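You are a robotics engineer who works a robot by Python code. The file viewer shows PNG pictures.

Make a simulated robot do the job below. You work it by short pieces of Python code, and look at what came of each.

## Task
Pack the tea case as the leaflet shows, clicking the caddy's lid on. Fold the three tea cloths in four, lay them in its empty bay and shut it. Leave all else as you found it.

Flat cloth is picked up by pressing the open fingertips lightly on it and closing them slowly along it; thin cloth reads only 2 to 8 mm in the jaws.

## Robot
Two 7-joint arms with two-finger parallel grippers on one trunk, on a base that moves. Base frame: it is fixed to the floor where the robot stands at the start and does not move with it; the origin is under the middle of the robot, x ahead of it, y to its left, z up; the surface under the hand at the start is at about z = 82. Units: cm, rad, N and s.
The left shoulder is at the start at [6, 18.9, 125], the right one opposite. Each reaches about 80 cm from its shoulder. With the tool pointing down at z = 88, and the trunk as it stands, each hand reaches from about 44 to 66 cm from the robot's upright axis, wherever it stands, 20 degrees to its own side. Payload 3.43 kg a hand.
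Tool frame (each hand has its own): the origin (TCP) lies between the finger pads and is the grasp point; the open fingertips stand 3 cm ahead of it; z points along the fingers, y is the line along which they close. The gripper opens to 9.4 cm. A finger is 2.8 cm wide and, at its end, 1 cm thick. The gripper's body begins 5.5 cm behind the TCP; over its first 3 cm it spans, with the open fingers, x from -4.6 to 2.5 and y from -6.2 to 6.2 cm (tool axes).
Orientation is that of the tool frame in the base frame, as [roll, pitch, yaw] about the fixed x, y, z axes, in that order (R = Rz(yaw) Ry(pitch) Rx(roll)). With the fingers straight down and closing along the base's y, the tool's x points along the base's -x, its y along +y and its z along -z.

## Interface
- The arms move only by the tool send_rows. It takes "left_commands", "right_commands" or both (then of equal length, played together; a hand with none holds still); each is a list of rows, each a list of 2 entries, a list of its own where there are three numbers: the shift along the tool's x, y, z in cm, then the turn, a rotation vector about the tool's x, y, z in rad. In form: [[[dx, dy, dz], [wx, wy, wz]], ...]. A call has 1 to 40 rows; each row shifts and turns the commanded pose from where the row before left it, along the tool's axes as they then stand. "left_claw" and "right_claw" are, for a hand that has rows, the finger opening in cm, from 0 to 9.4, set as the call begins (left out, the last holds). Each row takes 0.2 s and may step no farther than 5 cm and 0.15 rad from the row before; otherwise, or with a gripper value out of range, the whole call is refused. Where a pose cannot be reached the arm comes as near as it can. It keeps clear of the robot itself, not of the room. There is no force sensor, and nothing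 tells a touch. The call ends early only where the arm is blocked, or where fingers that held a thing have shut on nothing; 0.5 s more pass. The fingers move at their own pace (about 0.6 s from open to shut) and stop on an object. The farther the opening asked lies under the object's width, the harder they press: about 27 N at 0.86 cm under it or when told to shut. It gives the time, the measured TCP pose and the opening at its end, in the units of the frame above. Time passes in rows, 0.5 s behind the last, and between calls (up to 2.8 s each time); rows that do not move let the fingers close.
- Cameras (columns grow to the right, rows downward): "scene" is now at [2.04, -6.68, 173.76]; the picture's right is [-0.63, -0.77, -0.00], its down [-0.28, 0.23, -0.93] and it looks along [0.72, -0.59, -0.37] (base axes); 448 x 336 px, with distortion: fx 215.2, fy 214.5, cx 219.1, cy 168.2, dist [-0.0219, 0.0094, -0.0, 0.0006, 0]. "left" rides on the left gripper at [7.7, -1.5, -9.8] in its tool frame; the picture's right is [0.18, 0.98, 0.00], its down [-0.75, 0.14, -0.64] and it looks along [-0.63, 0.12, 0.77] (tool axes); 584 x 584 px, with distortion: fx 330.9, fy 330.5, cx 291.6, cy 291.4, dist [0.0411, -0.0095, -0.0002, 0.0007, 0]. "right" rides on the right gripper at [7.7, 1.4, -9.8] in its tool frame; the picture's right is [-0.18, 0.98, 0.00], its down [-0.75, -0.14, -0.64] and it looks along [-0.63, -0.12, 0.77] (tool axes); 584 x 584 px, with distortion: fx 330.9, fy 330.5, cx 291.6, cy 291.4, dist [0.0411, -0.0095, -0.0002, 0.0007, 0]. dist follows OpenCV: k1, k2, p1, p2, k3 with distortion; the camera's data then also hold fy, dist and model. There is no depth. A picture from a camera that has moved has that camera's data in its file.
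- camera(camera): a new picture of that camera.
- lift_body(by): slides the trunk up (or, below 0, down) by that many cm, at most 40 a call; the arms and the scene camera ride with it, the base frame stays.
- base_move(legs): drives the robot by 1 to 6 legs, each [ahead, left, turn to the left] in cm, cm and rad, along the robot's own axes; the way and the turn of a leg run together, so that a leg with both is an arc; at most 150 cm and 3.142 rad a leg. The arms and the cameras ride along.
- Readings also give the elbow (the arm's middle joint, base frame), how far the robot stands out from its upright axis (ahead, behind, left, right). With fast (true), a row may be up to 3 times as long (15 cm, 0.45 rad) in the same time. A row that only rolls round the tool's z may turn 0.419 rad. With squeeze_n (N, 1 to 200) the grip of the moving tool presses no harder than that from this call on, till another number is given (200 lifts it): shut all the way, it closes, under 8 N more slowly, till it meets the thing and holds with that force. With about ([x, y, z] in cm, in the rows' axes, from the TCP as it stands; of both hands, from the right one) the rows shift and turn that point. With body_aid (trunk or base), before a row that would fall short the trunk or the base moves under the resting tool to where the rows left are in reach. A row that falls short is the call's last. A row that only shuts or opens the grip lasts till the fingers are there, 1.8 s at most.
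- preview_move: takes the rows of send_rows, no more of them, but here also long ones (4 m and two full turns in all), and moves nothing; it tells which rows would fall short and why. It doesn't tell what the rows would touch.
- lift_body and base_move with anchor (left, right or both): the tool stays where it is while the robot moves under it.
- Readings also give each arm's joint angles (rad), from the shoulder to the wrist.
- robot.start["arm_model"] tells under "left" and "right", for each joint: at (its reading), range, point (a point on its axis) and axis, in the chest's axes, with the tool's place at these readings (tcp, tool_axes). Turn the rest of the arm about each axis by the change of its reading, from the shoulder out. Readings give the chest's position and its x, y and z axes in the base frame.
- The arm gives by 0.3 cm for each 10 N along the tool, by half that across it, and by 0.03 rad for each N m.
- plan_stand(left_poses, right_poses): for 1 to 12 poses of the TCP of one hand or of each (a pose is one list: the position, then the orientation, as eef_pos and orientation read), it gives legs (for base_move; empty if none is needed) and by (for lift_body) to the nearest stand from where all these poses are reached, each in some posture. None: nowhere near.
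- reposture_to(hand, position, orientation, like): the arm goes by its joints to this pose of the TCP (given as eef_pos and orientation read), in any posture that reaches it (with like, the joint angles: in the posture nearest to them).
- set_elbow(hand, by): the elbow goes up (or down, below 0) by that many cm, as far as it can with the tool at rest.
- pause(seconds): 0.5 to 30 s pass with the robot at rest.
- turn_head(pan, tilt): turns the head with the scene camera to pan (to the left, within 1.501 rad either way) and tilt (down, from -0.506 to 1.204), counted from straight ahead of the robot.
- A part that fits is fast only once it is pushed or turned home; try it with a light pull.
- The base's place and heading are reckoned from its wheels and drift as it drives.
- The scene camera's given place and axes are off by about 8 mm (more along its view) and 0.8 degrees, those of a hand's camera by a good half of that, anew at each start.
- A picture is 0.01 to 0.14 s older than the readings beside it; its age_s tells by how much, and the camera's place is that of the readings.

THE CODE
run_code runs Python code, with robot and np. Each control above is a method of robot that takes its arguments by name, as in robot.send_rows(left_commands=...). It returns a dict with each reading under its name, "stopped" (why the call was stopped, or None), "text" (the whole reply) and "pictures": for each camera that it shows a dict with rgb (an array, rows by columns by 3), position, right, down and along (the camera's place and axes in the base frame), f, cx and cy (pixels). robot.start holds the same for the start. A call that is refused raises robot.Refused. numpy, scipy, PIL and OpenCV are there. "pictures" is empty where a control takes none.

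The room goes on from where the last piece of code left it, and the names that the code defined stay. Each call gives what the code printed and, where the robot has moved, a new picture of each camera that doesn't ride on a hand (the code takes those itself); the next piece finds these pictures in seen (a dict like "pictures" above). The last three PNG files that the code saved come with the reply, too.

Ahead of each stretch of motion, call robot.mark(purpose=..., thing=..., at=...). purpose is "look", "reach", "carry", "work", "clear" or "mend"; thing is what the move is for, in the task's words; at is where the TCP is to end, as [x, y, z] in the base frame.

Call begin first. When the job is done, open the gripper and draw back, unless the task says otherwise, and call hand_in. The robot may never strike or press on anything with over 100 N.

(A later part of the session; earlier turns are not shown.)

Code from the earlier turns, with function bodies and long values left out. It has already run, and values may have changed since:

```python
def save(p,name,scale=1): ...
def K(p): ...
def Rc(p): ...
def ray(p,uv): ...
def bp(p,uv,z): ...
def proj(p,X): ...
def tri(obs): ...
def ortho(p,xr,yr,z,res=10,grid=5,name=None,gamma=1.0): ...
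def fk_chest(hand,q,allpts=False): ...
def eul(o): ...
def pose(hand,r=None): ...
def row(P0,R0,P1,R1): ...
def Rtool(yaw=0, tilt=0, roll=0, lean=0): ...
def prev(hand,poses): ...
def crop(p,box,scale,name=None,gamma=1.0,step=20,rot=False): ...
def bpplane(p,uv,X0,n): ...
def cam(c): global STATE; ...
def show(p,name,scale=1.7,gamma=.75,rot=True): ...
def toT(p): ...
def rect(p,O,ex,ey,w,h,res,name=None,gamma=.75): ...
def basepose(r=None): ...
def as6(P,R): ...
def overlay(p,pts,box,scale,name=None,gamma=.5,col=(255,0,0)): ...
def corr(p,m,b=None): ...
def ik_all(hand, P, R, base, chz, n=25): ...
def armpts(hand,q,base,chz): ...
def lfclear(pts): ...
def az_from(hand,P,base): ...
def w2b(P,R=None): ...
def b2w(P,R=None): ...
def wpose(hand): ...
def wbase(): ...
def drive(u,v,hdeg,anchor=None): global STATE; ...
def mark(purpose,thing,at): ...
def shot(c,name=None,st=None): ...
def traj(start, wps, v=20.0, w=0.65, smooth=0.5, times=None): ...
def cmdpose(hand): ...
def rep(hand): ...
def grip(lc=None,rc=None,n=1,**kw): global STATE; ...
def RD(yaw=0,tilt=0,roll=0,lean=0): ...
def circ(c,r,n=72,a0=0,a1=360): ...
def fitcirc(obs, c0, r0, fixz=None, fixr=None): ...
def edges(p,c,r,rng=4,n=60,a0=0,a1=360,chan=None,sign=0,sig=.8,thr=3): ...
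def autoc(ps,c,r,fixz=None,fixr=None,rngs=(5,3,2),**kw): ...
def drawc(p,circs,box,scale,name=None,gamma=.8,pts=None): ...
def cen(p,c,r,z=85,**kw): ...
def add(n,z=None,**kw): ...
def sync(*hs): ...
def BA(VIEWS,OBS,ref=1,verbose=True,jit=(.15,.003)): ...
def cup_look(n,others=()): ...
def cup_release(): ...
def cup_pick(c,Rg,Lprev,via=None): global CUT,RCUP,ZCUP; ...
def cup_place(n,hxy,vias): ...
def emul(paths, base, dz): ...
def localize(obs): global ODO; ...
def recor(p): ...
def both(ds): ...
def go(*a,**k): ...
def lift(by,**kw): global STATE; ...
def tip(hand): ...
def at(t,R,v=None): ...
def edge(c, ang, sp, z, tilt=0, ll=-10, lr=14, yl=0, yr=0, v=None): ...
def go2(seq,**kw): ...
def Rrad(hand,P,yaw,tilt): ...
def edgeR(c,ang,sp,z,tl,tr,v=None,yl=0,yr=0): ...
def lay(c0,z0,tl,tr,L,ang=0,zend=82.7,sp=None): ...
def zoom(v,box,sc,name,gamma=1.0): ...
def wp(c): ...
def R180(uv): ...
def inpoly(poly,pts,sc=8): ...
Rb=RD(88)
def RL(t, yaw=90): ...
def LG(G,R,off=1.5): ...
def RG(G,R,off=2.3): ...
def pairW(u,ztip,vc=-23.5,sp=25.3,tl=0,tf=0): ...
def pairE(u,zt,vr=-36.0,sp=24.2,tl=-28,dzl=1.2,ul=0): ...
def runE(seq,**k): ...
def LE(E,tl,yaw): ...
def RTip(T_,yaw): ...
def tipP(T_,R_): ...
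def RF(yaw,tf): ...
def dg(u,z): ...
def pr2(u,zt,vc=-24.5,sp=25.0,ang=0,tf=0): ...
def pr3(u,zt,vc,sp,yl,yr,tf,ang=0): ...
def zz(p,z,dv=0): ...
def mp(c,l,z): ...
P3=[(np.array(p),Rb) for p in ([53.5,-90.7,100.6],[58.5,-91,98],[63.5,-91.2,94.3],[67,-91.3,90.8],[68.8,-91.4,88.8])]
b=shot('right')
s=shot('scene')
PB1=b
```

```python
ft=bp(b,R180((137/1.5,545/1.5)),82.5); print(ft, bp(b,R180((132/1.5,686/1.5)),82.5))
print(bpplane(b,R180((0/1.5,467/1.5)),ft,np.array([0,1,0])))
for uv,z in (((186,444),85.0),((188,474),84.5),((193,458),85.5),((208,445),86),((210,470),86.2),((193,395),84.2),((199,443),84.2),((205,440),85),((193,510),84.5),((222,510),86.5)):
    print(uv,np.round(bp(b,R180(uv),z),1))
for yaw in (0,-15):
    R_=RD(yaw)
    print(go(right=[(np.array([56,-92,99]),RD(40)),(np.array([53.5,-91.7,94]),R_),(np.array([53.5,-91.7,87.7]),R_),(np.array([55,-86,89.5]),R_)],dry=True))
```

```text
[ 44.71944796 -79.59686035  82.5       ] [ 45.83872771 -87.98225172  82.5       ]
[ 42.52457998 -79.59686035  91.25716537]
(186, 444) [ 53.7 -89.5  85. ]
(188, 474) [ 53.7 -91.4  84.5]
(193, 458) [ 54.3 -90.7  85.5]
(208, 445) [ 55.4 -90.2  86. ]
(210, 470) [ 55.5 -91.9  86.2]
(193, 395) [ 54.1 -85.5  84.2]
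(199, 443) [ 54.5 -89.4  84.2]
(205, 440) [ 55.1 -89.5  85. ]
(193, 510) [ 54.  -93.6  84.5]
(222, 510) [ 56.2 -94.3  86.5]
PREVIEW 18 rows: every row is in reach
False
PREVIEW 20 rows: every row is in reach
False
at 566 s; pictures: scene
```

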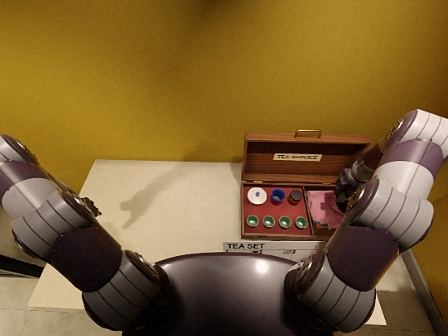

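```python
Rz0=RD(-2)
mark('mend','pink tea cloth: straighten the stray corner',[53.4,-91.5,87.7])
r=go(right=[(np.array([57,-91.5,98]),RD(45)),(np.array([54,-91.5,93.5]),RD(5)),(np.array([53.5,-91.5,91.2]),Rz0)],rc=3.6,v=9)
b=shot('right'); PB2=b; show(b,'r.png',1.6,0.65)
ortho(b,(50,62),(-100,-82),85,res=50,grid=1,name='o.png',gamma=0.65)
```

```text
right at [ 53.48 -91.37  91.23] err [-0.02  0.13  0.03] rot [-0.   0.2 -0.2] grip 3.59 q [ 0.78  0.99  0.39  1.6  -0.    0.17 -0.74] elb [ 48. -86. 138.] chest z 129.46 t 569.0
at 569 s; pictures: scene, r.png, o.png
```

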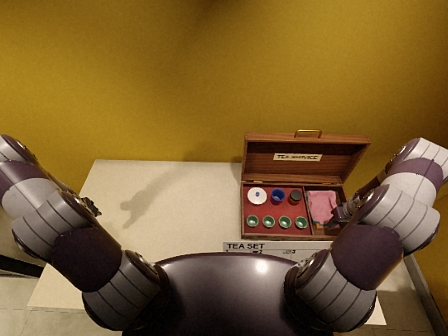

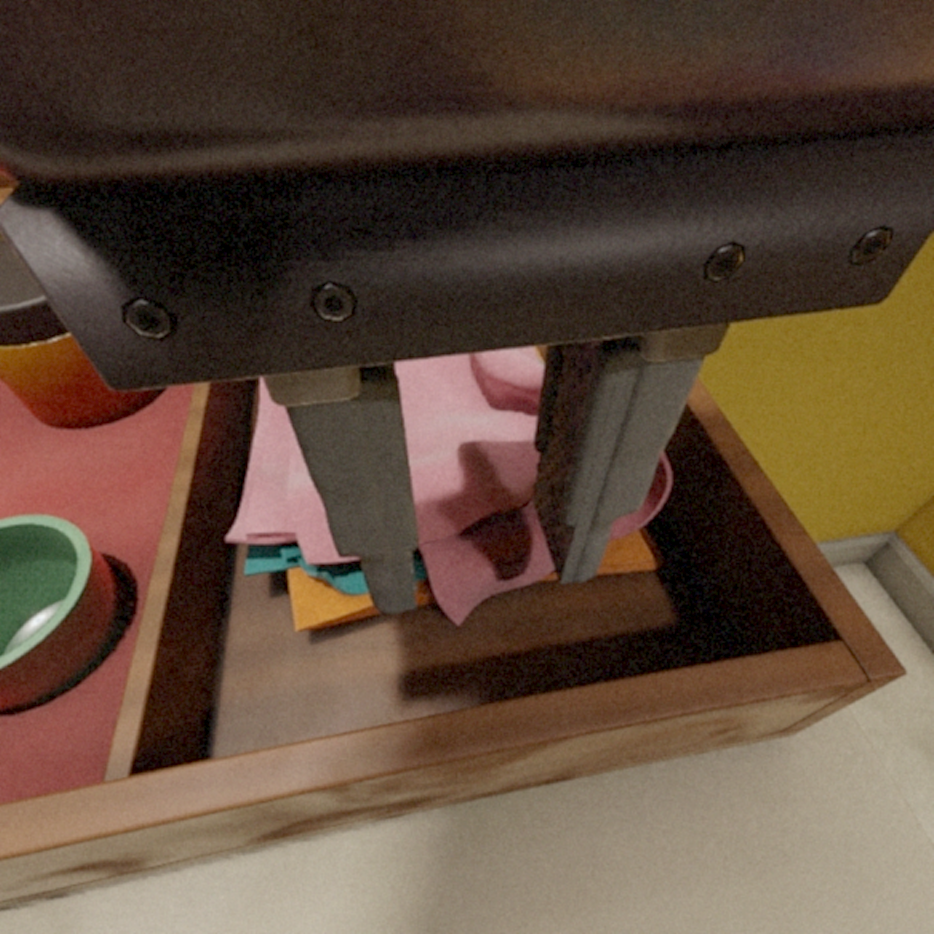

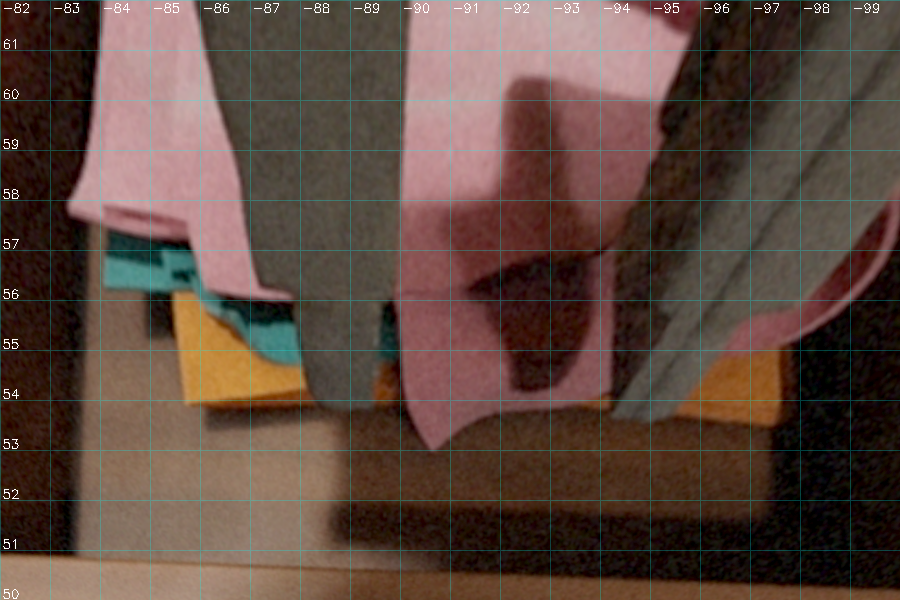

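```python
for nm,p2,p1 in (('L2 corner',(459,626),(186.8,465.5)),('L2 edge at L1',(421,545),(209,440.5)),('orange corner',(296,630),(192.8,395)),('L1 corner',(307,562),(201,392.5)),('L3 corner',(226,541),(217,358.5))):
    print(nm,tri([(PB2,R180(np.array(p2)/1.6)),(PB1,R180(p1))]))
zoom(PB2,(130,290,430,410),4,'r.png',0.6)
```

```text
L2 corner (array([ 53.46495622, -90.69308234,  83.84696375]), [1.291013269864443, 1.1412478861840245])
L2 edge at L1 (array([ 55.49818497, -89.95211272,  85.95771374]), [0.030085806458307836, 0.023267107117229083])
orange corner (array([ 54.16019326, -85.6437917 ,  84.49668428]), [0.6865832894831807, 0.4597998475830886])
L1 corner (array([ 55.21717739, -86.53928267,  86.63012516]), [1.6377654936169235, 1.1044434540925603])
L3 corner (array([ 56.56050351, -84.03820071,  86.64598146]), [0.09277515594939376, 0.03157571868907602])
at 569 s; pictures: r.png
```

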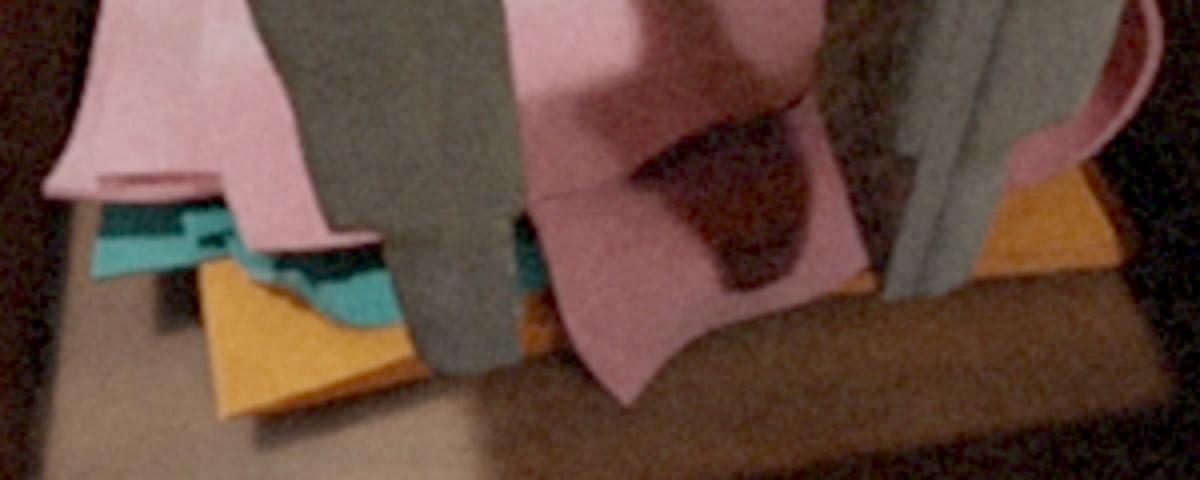

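```python
pa=np.array([54.05,-91.55,88.35])
r=go(right=[(pa+[0,0,1.5],Rz0,5),(pa,Rz0,3)])
b=shot('right'); zoom(b,(130,250,450,450),4,'r.png',0.6)
```

```text
right at [ 53.99 -91.41  88.37] err [-0.06  0.14  0.02] rot [-0.   0.2  0. ] grip 3.59 q [ 0.77  1.08  0.38  1.52 -0.    0.16 -0.73] elb [ 48. -86. 135.] chest z 129.46 t 570.9
at 571 s; pictures: scene, r.png
```

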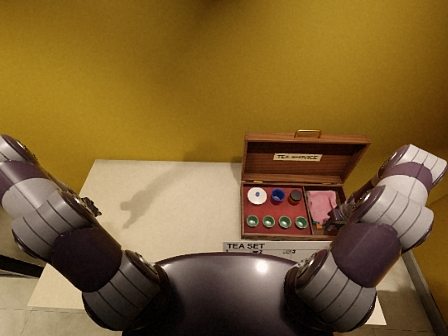

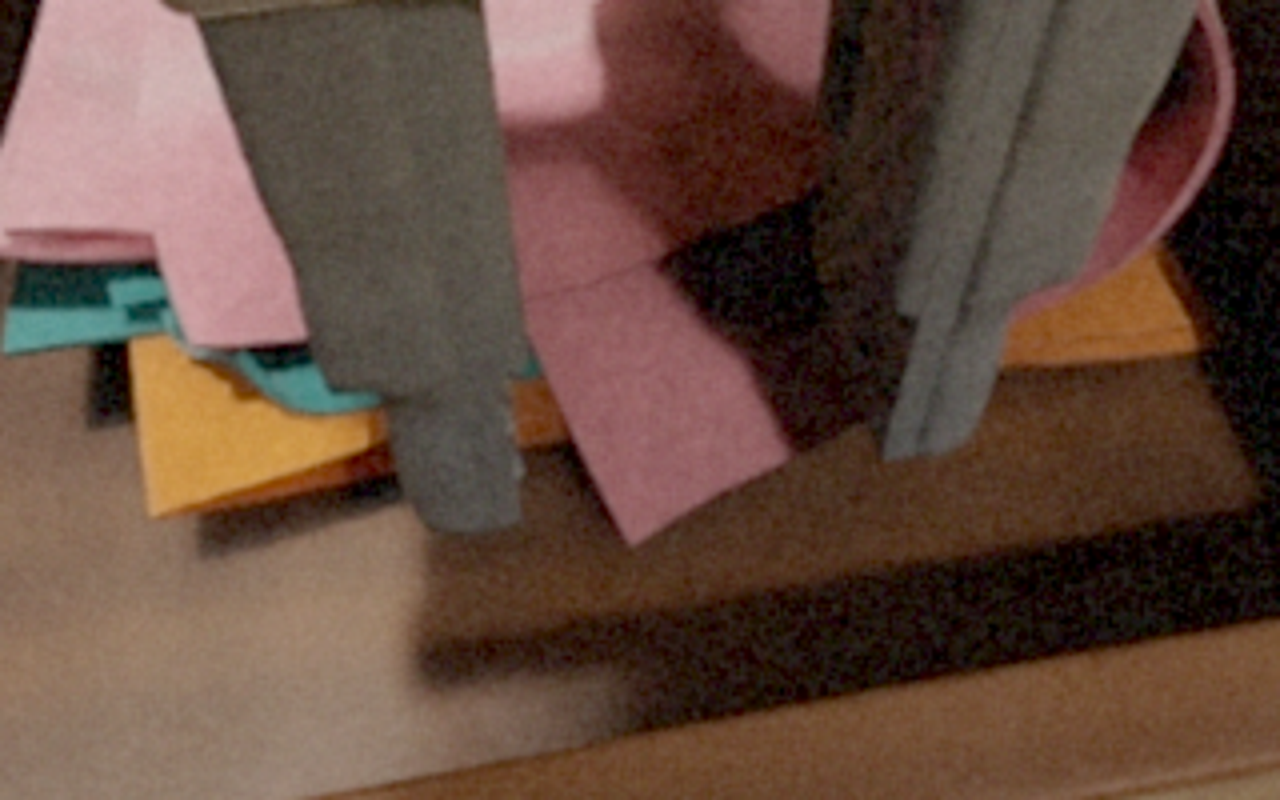

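```python
r=go(right=[(pa+[0,-1.2,0],Rz0)],rc=0,squeeze_n=7.5,v=0.9,hold=3)
grip(rc=0,squeeze_n=7.5)
b=shot('right'); zoom(b,(130,250,450,450),4,'r.png',0.6)
```

```text
right at [ 53.98 -92.61  88.37] err [-0.07  0.14  0.02] rot [-0.1  0.2 -0.1] grip 0.0 q [ 0.79  1.1   0.37  1.49 -0.01  0.18 -0.74] elb [ 48. -87. 135.] chest z 129.48 t 575.6
right at [ 53.99 -92.61  88.37] err [-0.06  0.14  0.02] rot [-0.1  0.2 -0.1] grip 0.0 q [ 0.79  1.1   0.37  1.49 -0.01  0.18 -0.74] elb [ 48. -87. 135.] chest z 129.48 t 575.9
at 576 s; pictures: scene, r.png
```

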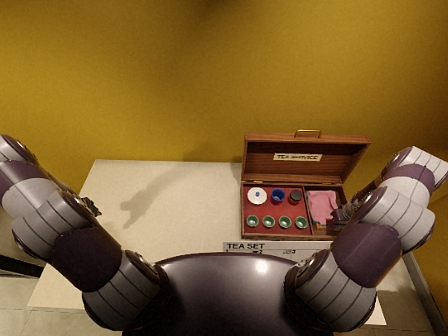

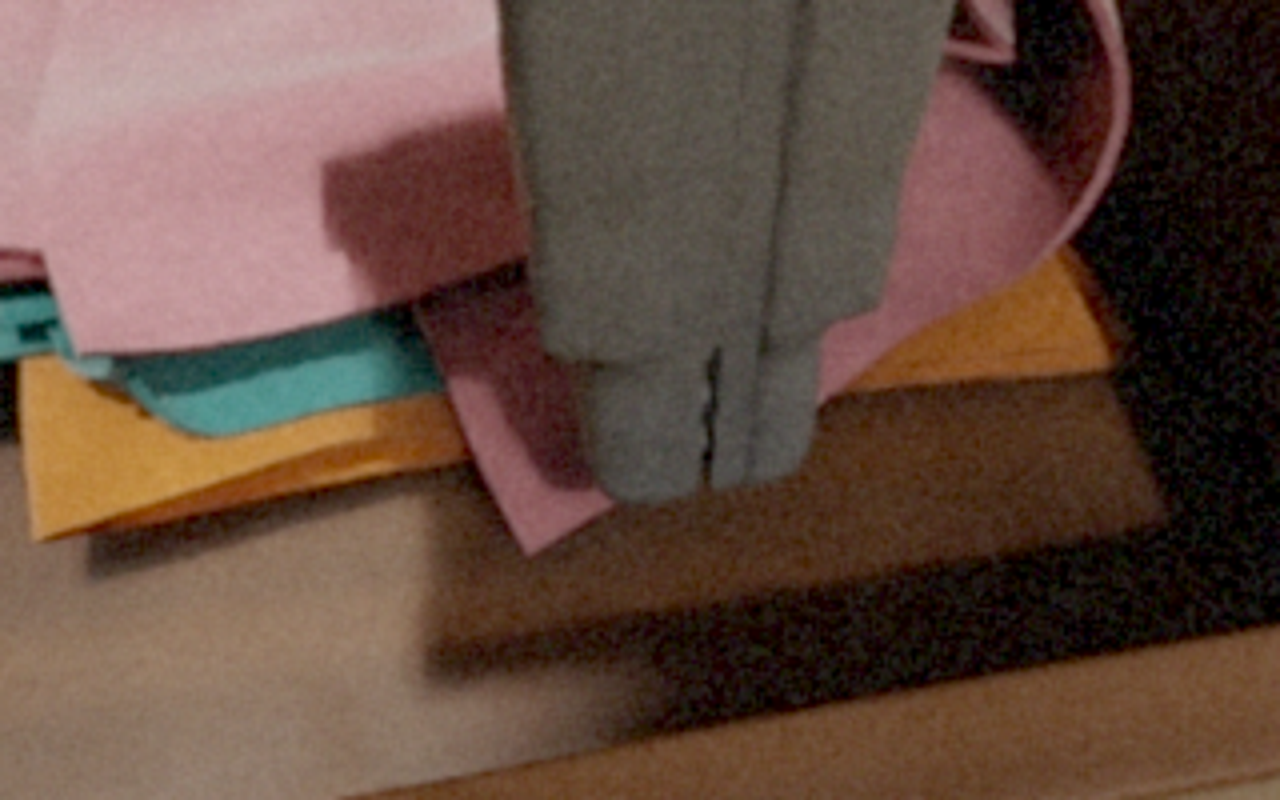

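```python
mark('mend','pink tea cloth: take the rolled crease of its top half',[57,-96.5,90])
r=go(right=[(np.array([54,-92.6,91]),Rz0,6),(np.array([55.5,-95.5,95.5]),Rz0,8)],rc=5.0,squeeze_n=20)
b=shot('right'); PB3=b; show(b,'r.png',1.6,0.6); zoom(b,(170,220,470,480),4,'r2.png',0.55)
ortho(b,(50,68),(-102,-82),86.5,res=44,grid=1,name='o.png',gamma=0.6)
```

```text
right at [ 55.41 -95.41  95.49] err [-0.09  0.09 -0.01] rot [-0.1 -0.2 -0.1] grip 5.04 q [ 0.82  0.95  0.31  1.54  0.01  0.34 -0.78] elb [ 47. -86. 140.] chest z 129.48 t 578.1
at 578 s; pictures: scene, r.png, r2.png, o.png
```

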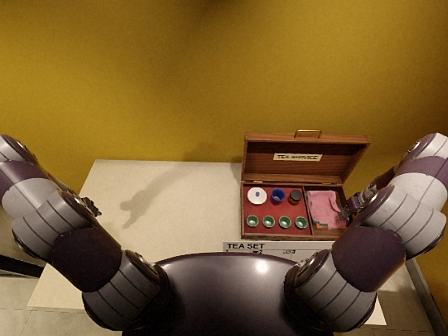

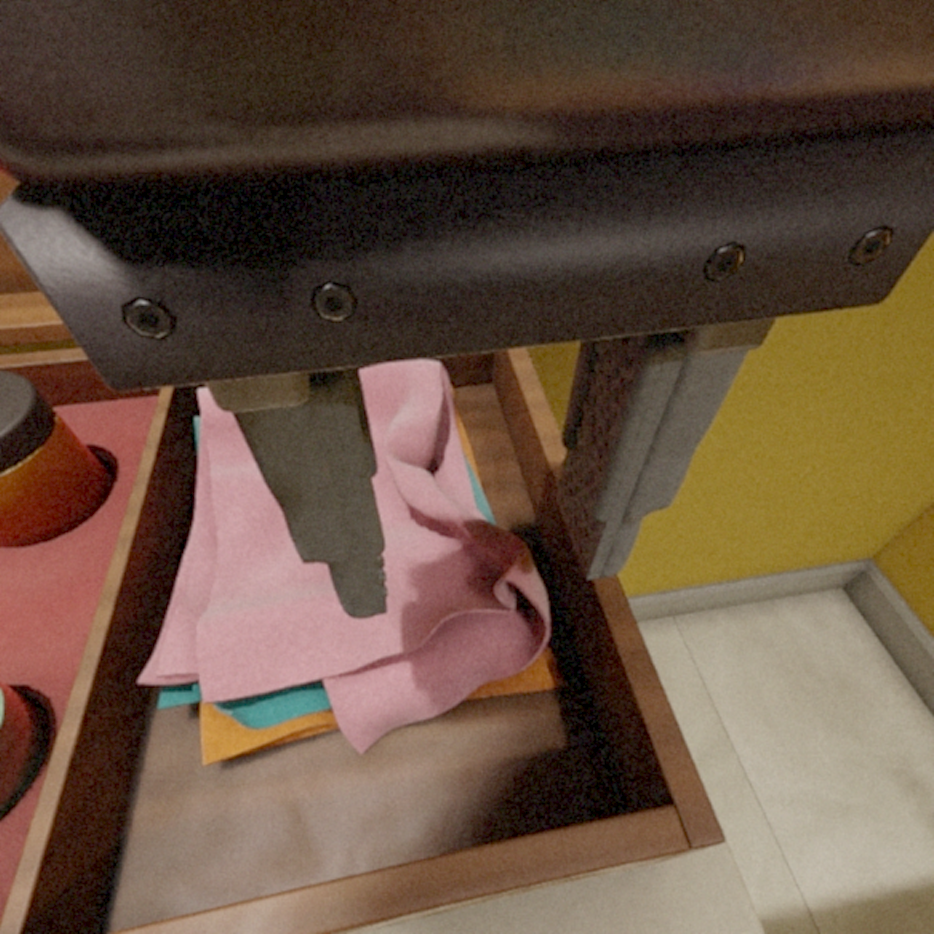

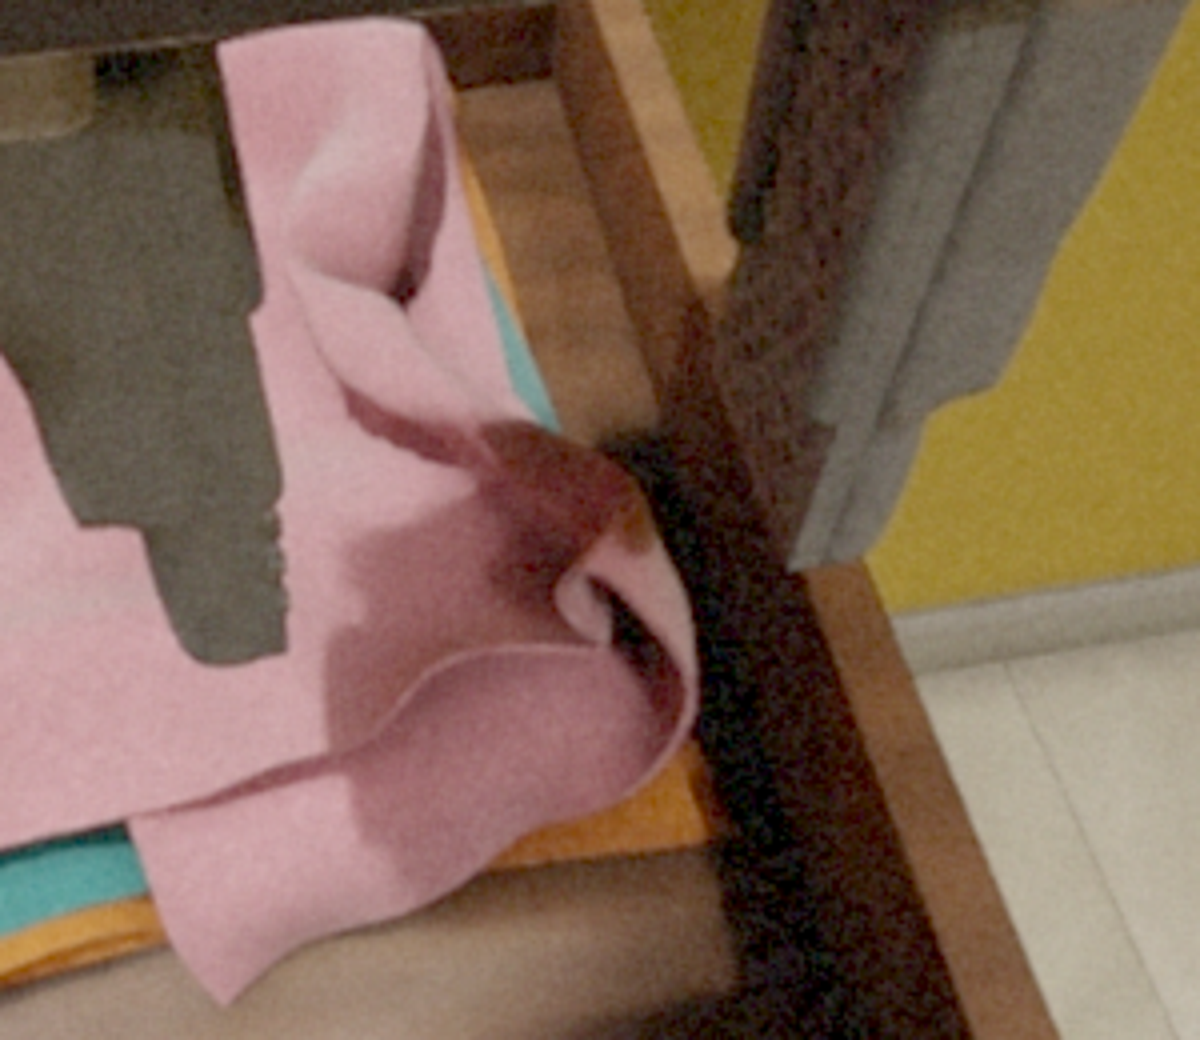

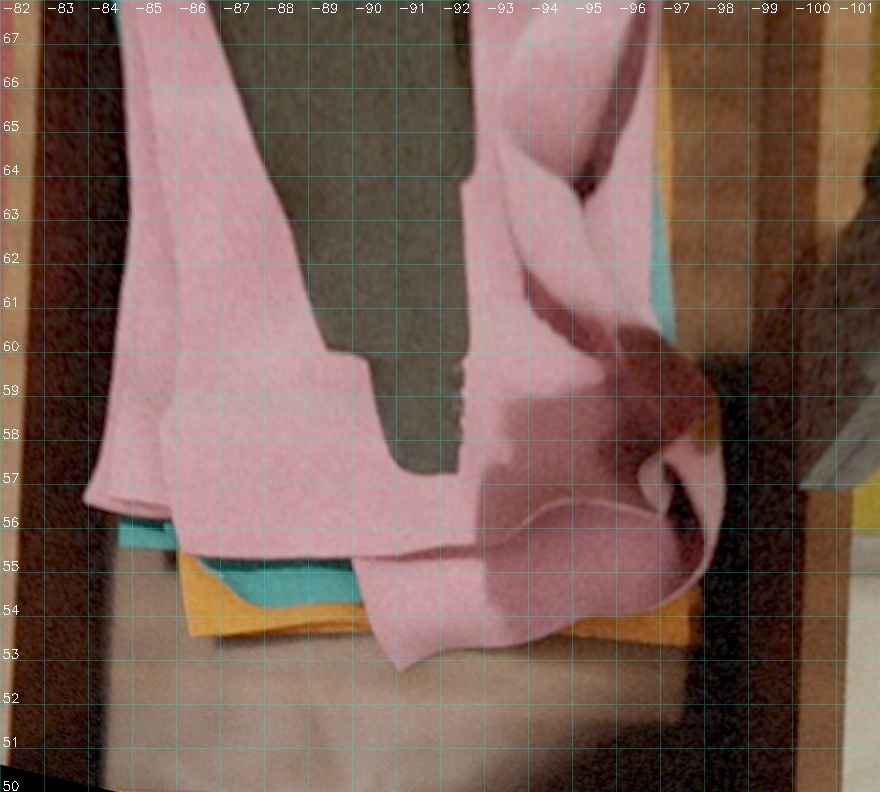

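```python
pg=np.array([55.1,-97.05,91.2])
mark('mend','pink tea cloth: take it out by the rolled edge to fold it again',[55.1,-97,89])
r=go(right=[(pg,Rz0,6)],rc=2.8)
b=shot('right'); PB4=b; zoom(b,(170,220,470,480),4,'r.png',0.5)
print(bp(b,R180((400,400)),87.7))
```

```text
right at [ 55.04 -96.9   91.18] err [-0.06  0.15 -0.02] rot [-0.   0.1 -0.1] grip 2.82 q [ 0.85  1.09  0.3   1.41 -0.    0.33 -0.81] elb [ 47. -88. 136.] chest z 129.48 t 579.9
[  52.07147939 -100.4222124    87.7       ]
at 580 s; pictures: scene, r.png
```

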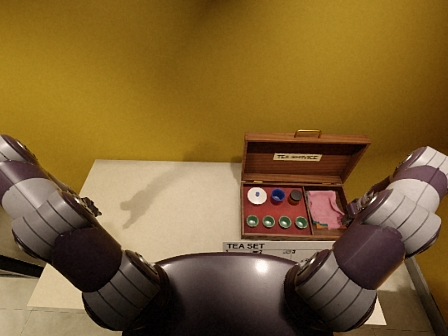

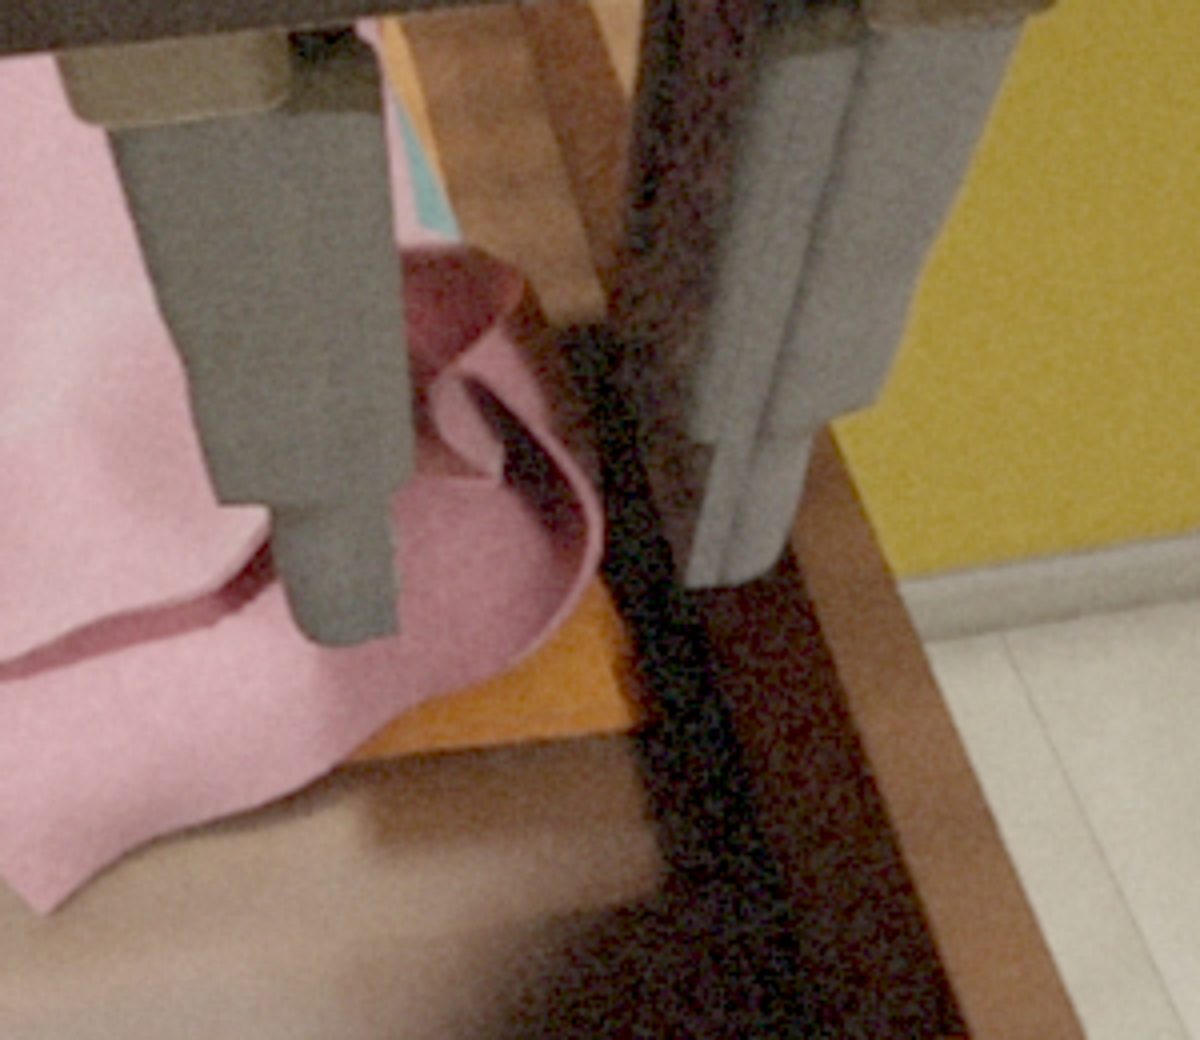

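```python
for nm,p3,p4 in (('right',(343,392.5),(320,351)),('apex',(316,363),(285.5,313)),('Sbot',(322,382),(295.5,340.5)),('low',(330,418),(300,386))):
    print(nm,tri([(PB3,R180(p3)),(PB4,R180(p4))]))
for uv in ((367.5,356),(380,392),(412,480)):
    print(np.round(bp(PB4,R180(uv),87.7),2))
for uv in ((341.5,366.5),(363,362),(269,378.5)):
    print('tip',np.round(bp(PB4,R180(uv),88.18),2))
```

```text
right (array([ 54.91055759, -97.85331221,  87.68337568]), [0.3486771256929061, 0.42469898114633947])
apex (array([ 56.08168508, -96.54633556,  89.40419714]), [0.2651819186370034, 0.32099102494631593])
Sbot (array([ 55.88000654, -96.95250051,  87.34986613]), [0.18520859766919293, 0.22103344056199992])
low (array([ 53.97117185, -96.819136  ,  86.75121564]), [2.0886099111556473, 2.526570775253675])
[ 54.22 -99.86  87.7 ]
[ 52.55 -99.76  87.7 ]
[ 49.37 -99.63  87.7 ]
tip [ 53.75 -98.45  88.18]
tip [ 53.76 -99.4   88.18]
tip [ 53.88 -95.4   88.18]
at 580 s; pictures: none, as the robot has not moved
```

```python
import inspect
vr = shot('right'); vs = shot('scene')
show(vr,'r.png',1.6)
print(rep('right'))
```

```text
right at [ 55.04 -96.9   91.18] err [-0.06  0.15 -0.02] rot [-0.   0.1 -0.1] grip 2.82 q [ 0.85  1.09  0.3   1.41 -0.    0.33 -0.81] elb [ 47. -88. 136.] chest z 129.48 t 579.9
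None
at 580 s; pictures: r.png
```

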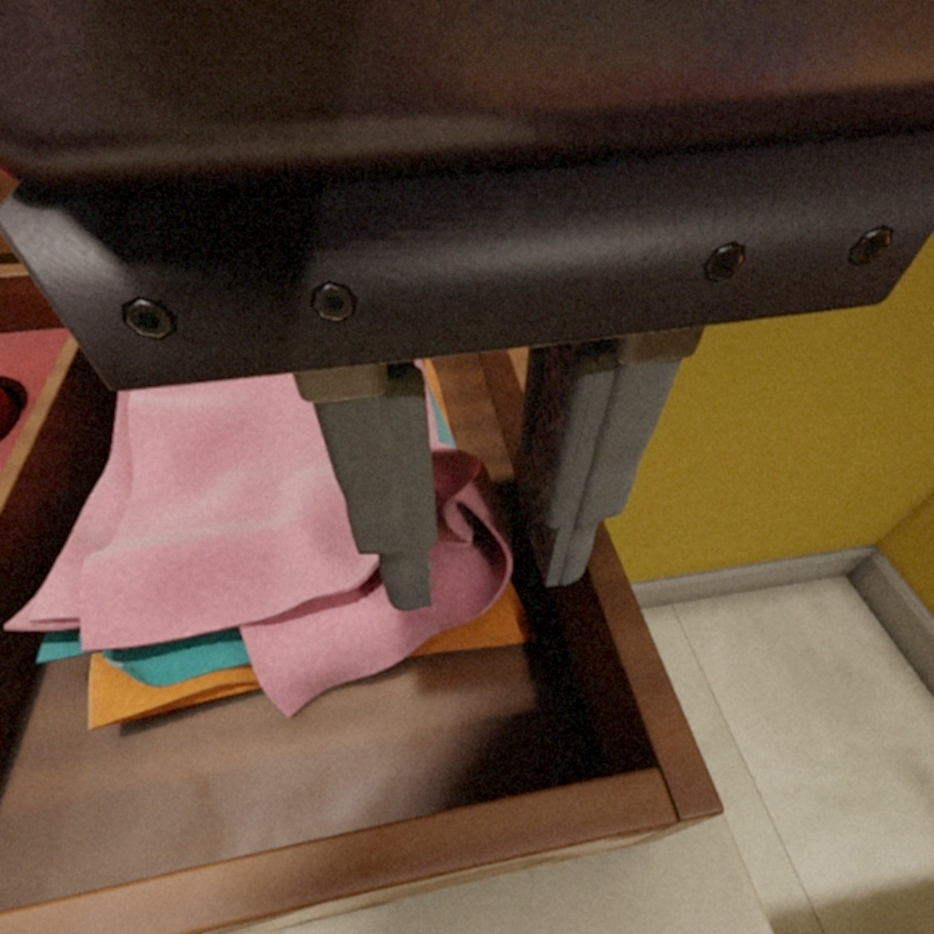

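```python
mark('mend','pink tea cloth',(54.5,-96.95,89.75))
go(right=[((54.5,-96.95,90.7),Rz0,4),((54.5,-96.95,89.75),Rz0,3)])
v1=shot('right'); zoom(v1,(180,230,420,470),4,'a.png',0.8)
grip(rc=0,squeeze_n=20)
v2=shot('right'); zoom(v2,(180,230,420,470),4,'b.png',0.8)
```

```text
right at [ 54.5  -96.86  89.82] err [0.   0.09 0.07] rot [-0.1  0.1 -0.1] grip 2.82 q [ 0.86  1.12  0.31  1.4  -0.    0.31 -0.82] elb [ 47. -88. 135.] chest z 129.48 t 581.1
right at [ 54.43 -96.85  89.72] err [-0.07  0.1  -0.03] rot [ 0.  -0.1 -0.1] grip 0.26 q [ 0.86  1.12  0.32  1.4   0.01  0.3  -0.83] elb [ 47. -88. 135.] chest z 129.48 t 582.8
at 583 s; pictures: scene, a.png, b.png
```

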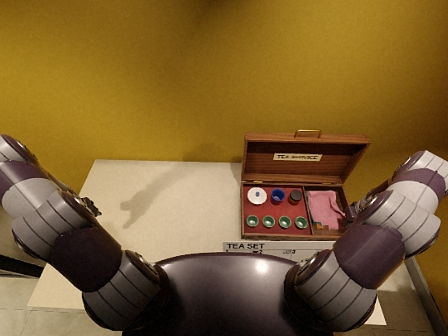

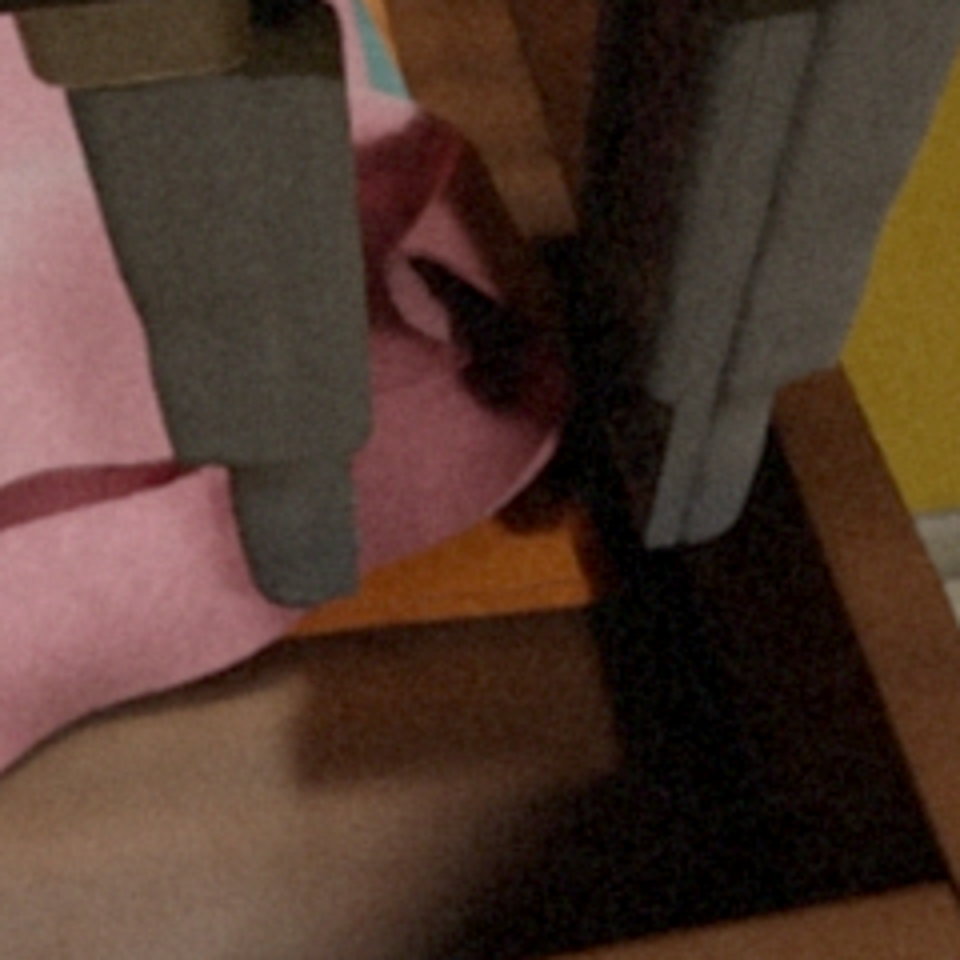

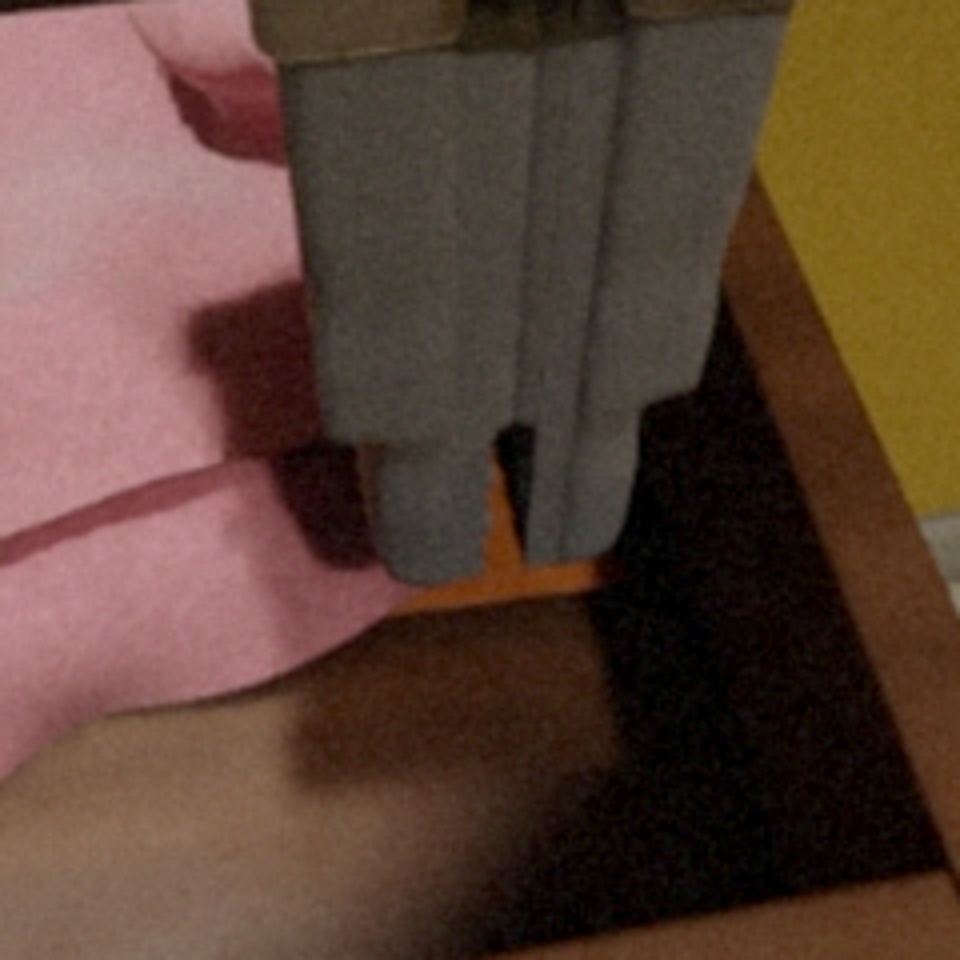

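```python
mark('mend','pink tea cloth',(57,-93.5,98))
go(right=[((55.0,-95.8,93),Rz0,7),((57,-93.5,98),Rz0,9)])
v1=shot('right'); show(v1,'a.png',1.5)
vs=shot('scene'); crop(vs,(280,160,380,250),9,'b.png',0.8)
```

```text
right at [ 56.99 -93.32  97.99] err [-0.01  0.18 -0.01] rot [ 0.  -0.2 -0.1] grip 0.26 q [ 0.76  0.87  0.32  1.58  0.01  0.37 -0.72] elb [ 47. -84. 143.] chest z 129.48 t 585.1
at 585 s; pictures: scene, a.png, b.png
```

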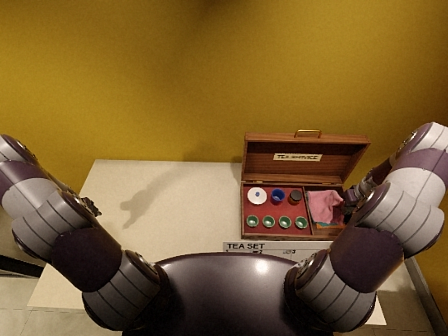

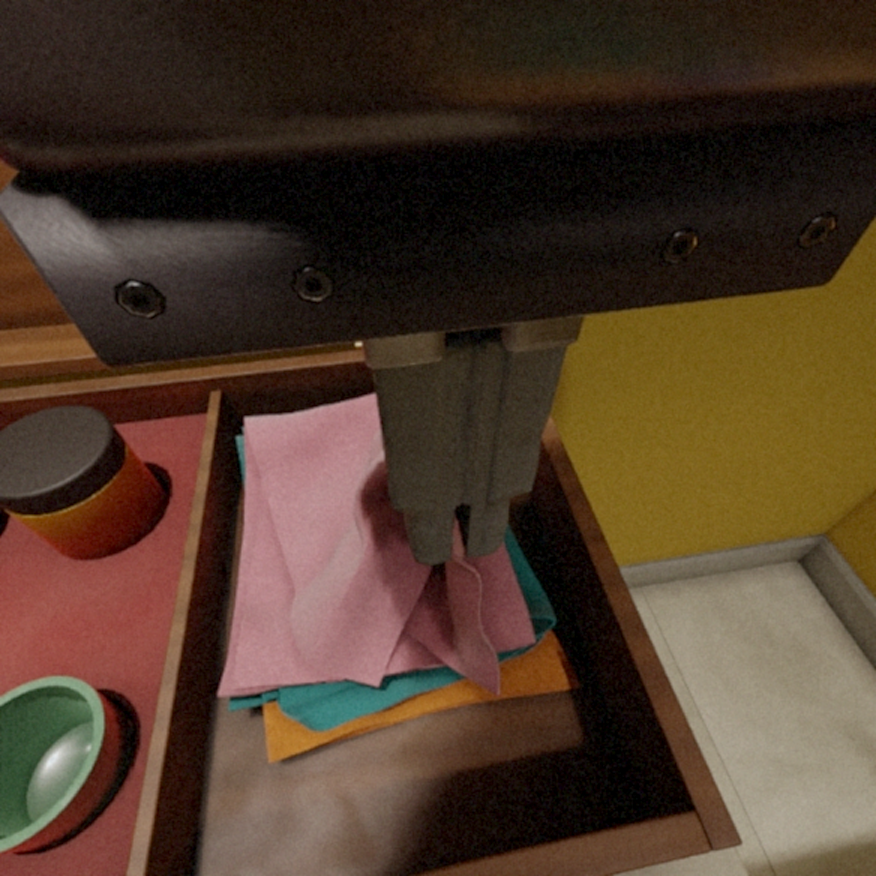

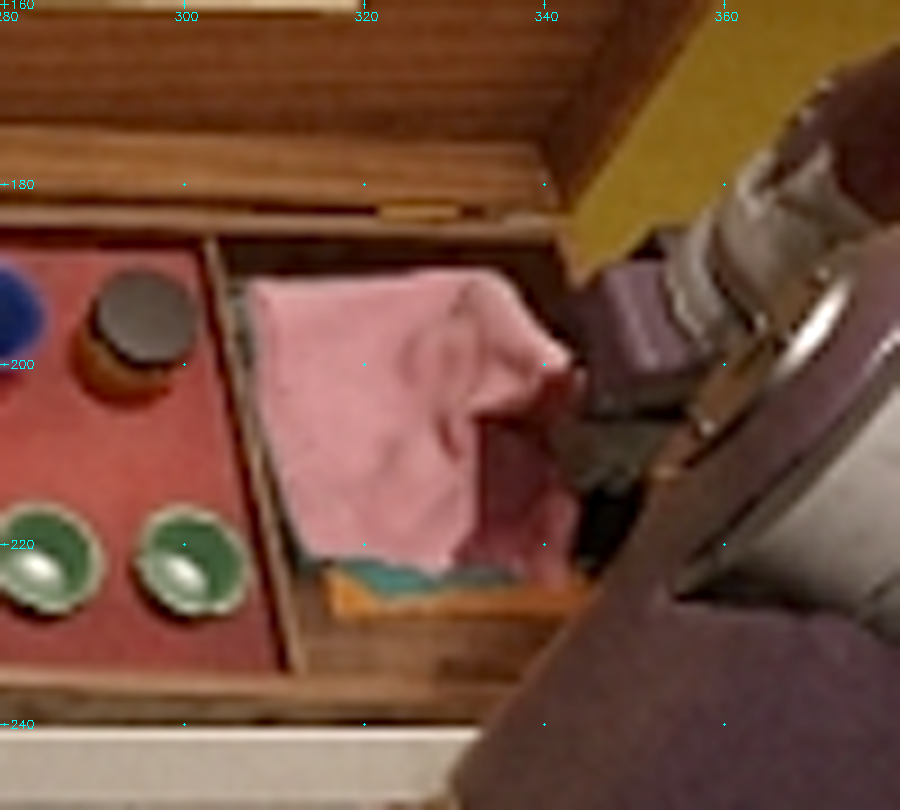

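```python
v1=shot('right'); zoom(v1,(130,240,400,510),4,'a.png',0.8)
vl=shot('left'); show(vl,'b.png',1.5)
print(wpose('left')[0], vl['position'], vl['along'])
```

```text
[51.95672752  2.94312991 96.99      ] [ 49.52683763   9.69668822 106.68382597] [ 0.23773387 -0.60065408 -0.76337173]
at 585 s; pictures: a.png, b.png
```

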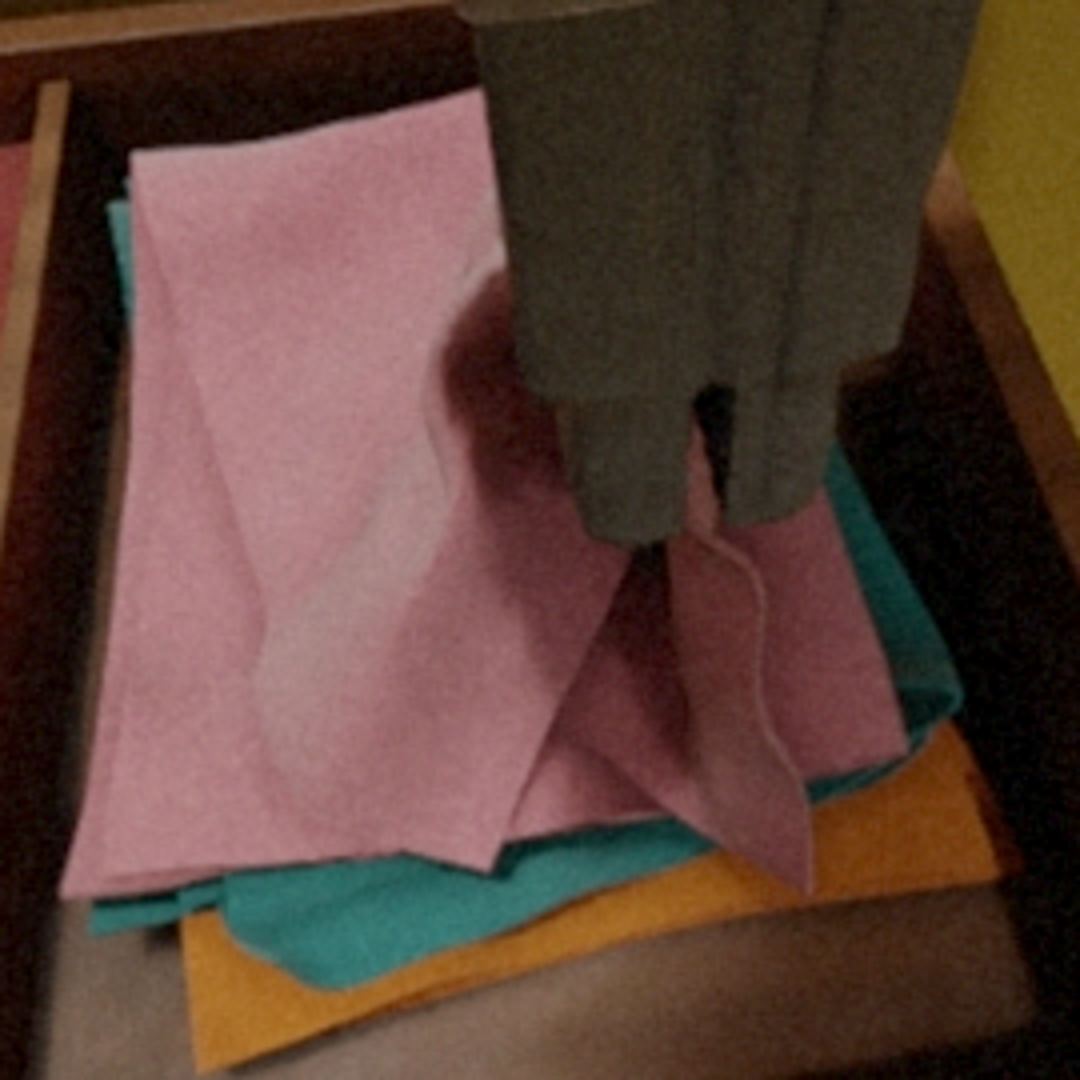

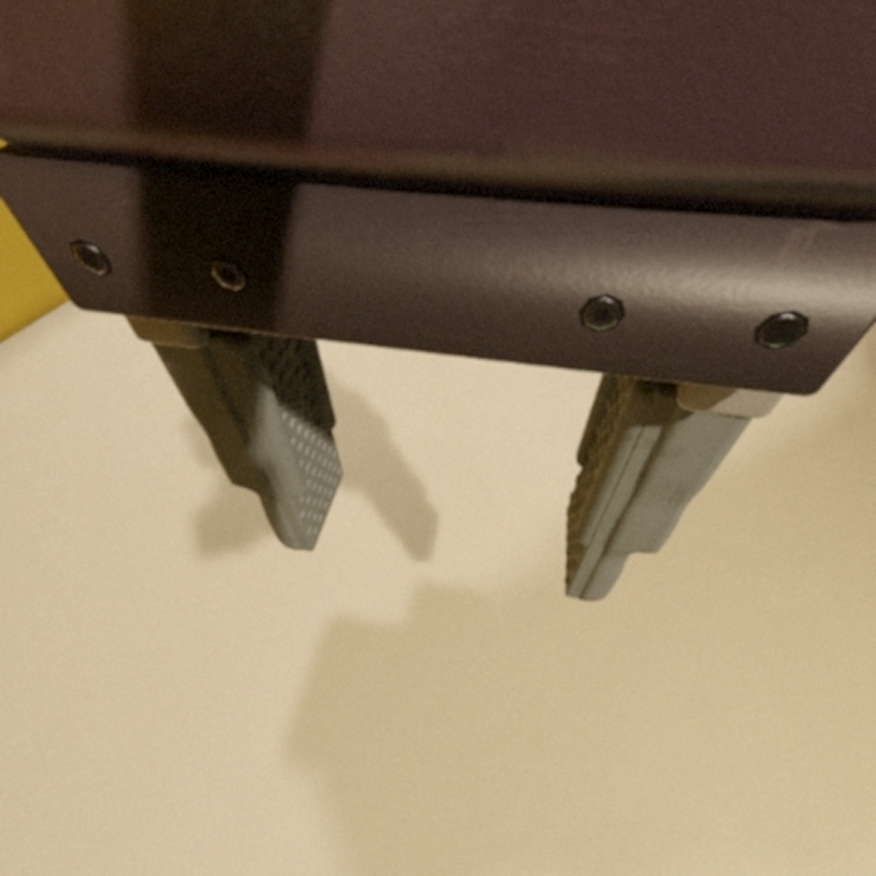

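```python
vs=shot('scene'); crop(vs,(300,180,360,240),16,'b.png',0.7,step=5)
def zp(x,y,box=(130,240),sc=4): return R180((x/sc+box[0],y/sc+box[1]))
for nm,(x,y) in dict(C1=(492,872),C2=(808,892),C34=(62,893),crease=(905,750),ridgeL=(133,152),ridgeR=(480,88),edge_in=(712,535),bend=(760,600),bend2=(770,735)).items():
    print(nm,[np.round(bp(v1,zp(x,y),z),1) for z in (86,87,88,90,92)])
print(np.round(tip('right'),2), np.round(v1['position'],1), np.round(vs['position'],1))
```

```text
C1 [array([ 55.4, -90.2,  86. ]), array([ 55.1, -90.3,  87. ]), array([ 54.8, -90.3,  88. ]), array([ 54.3, -90.5,  90. ]), array([ 53.8, -90.6,  92. ])]
C2 [array([ 54.1, -94.7,  86. ]), array([ 53.9, -94.6,  87. ]), array([ 53.7, -94.4,  88. ]), array([ 53.3, -94.1,  90. ]), array([ 52.9, -93.8,  92. ])]
C34 [array([ 56.5, -84. ,  86. ]), array([ 56.2, -84.4,  87. ]), array([ 55.9, -84.7,  88. ]), array([ 55.2, -85.4,  90. ]), array([ 54.6, -86.1,  92. ])]
crease [array([ 55.7, -96.8,  86. ]), array([ 55.4, -96.6,  87. ]), array([ 55.2, -96.3,  88. ]), array([ 54.6, -95.8,  90. ]), array([ 54.1, -95.3,  92. ])]
ridgeL [array([ 71.5, -84.5,  86. ]), array([ 70.5, -84.8,  87. ]), array([ 69.5, -85.2,  88. ]), array([ 67.5, -85.8,  90. ]), array([ 65.5, -86.4,  92. ])]
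ridgeR [array([ 71.8, -92.2,  86. ]), array([ 70.8, -92.2,  87. ]), array([ 69.8, -92.2,  88. ]), array([ 67.8, -92.1,  90. ]), array([ 65.7, -92. ,  92. ])]
edge_in [array([ 59.9, -94.7,  86. ]), array([ 59.4, -94.6,  87. ]), array([ 58.9, -94.4,  88. ]), array([ 58. , -94.1,  90. ]), array([ 57.1, -93.8,  92. ])]
bend [array([ 58.6, -95.3,  86. ]), array([ 58.1, -95.1,  87. ]), array([ 57.7, -94.9,  88. ]), array([ 56.9, -94.6,  90. ]), array([ 56.1, -94.2,  92. ])]
bend2 [array([ 56.4, -94.8,  86. ]), array([ 56.1, -94.7,  87. ]), array([ 55.8, -94.5,  88. ]), array([ 55.2, -94.2,  90. ]), array([ 54.5, -93.9,  92. ])]
[ 57.  -93.5  95. ] [ 49.8 -91.5 107.7] [ 22.3 -45.6 173.2]
at 585 s; pictures: b.png
```

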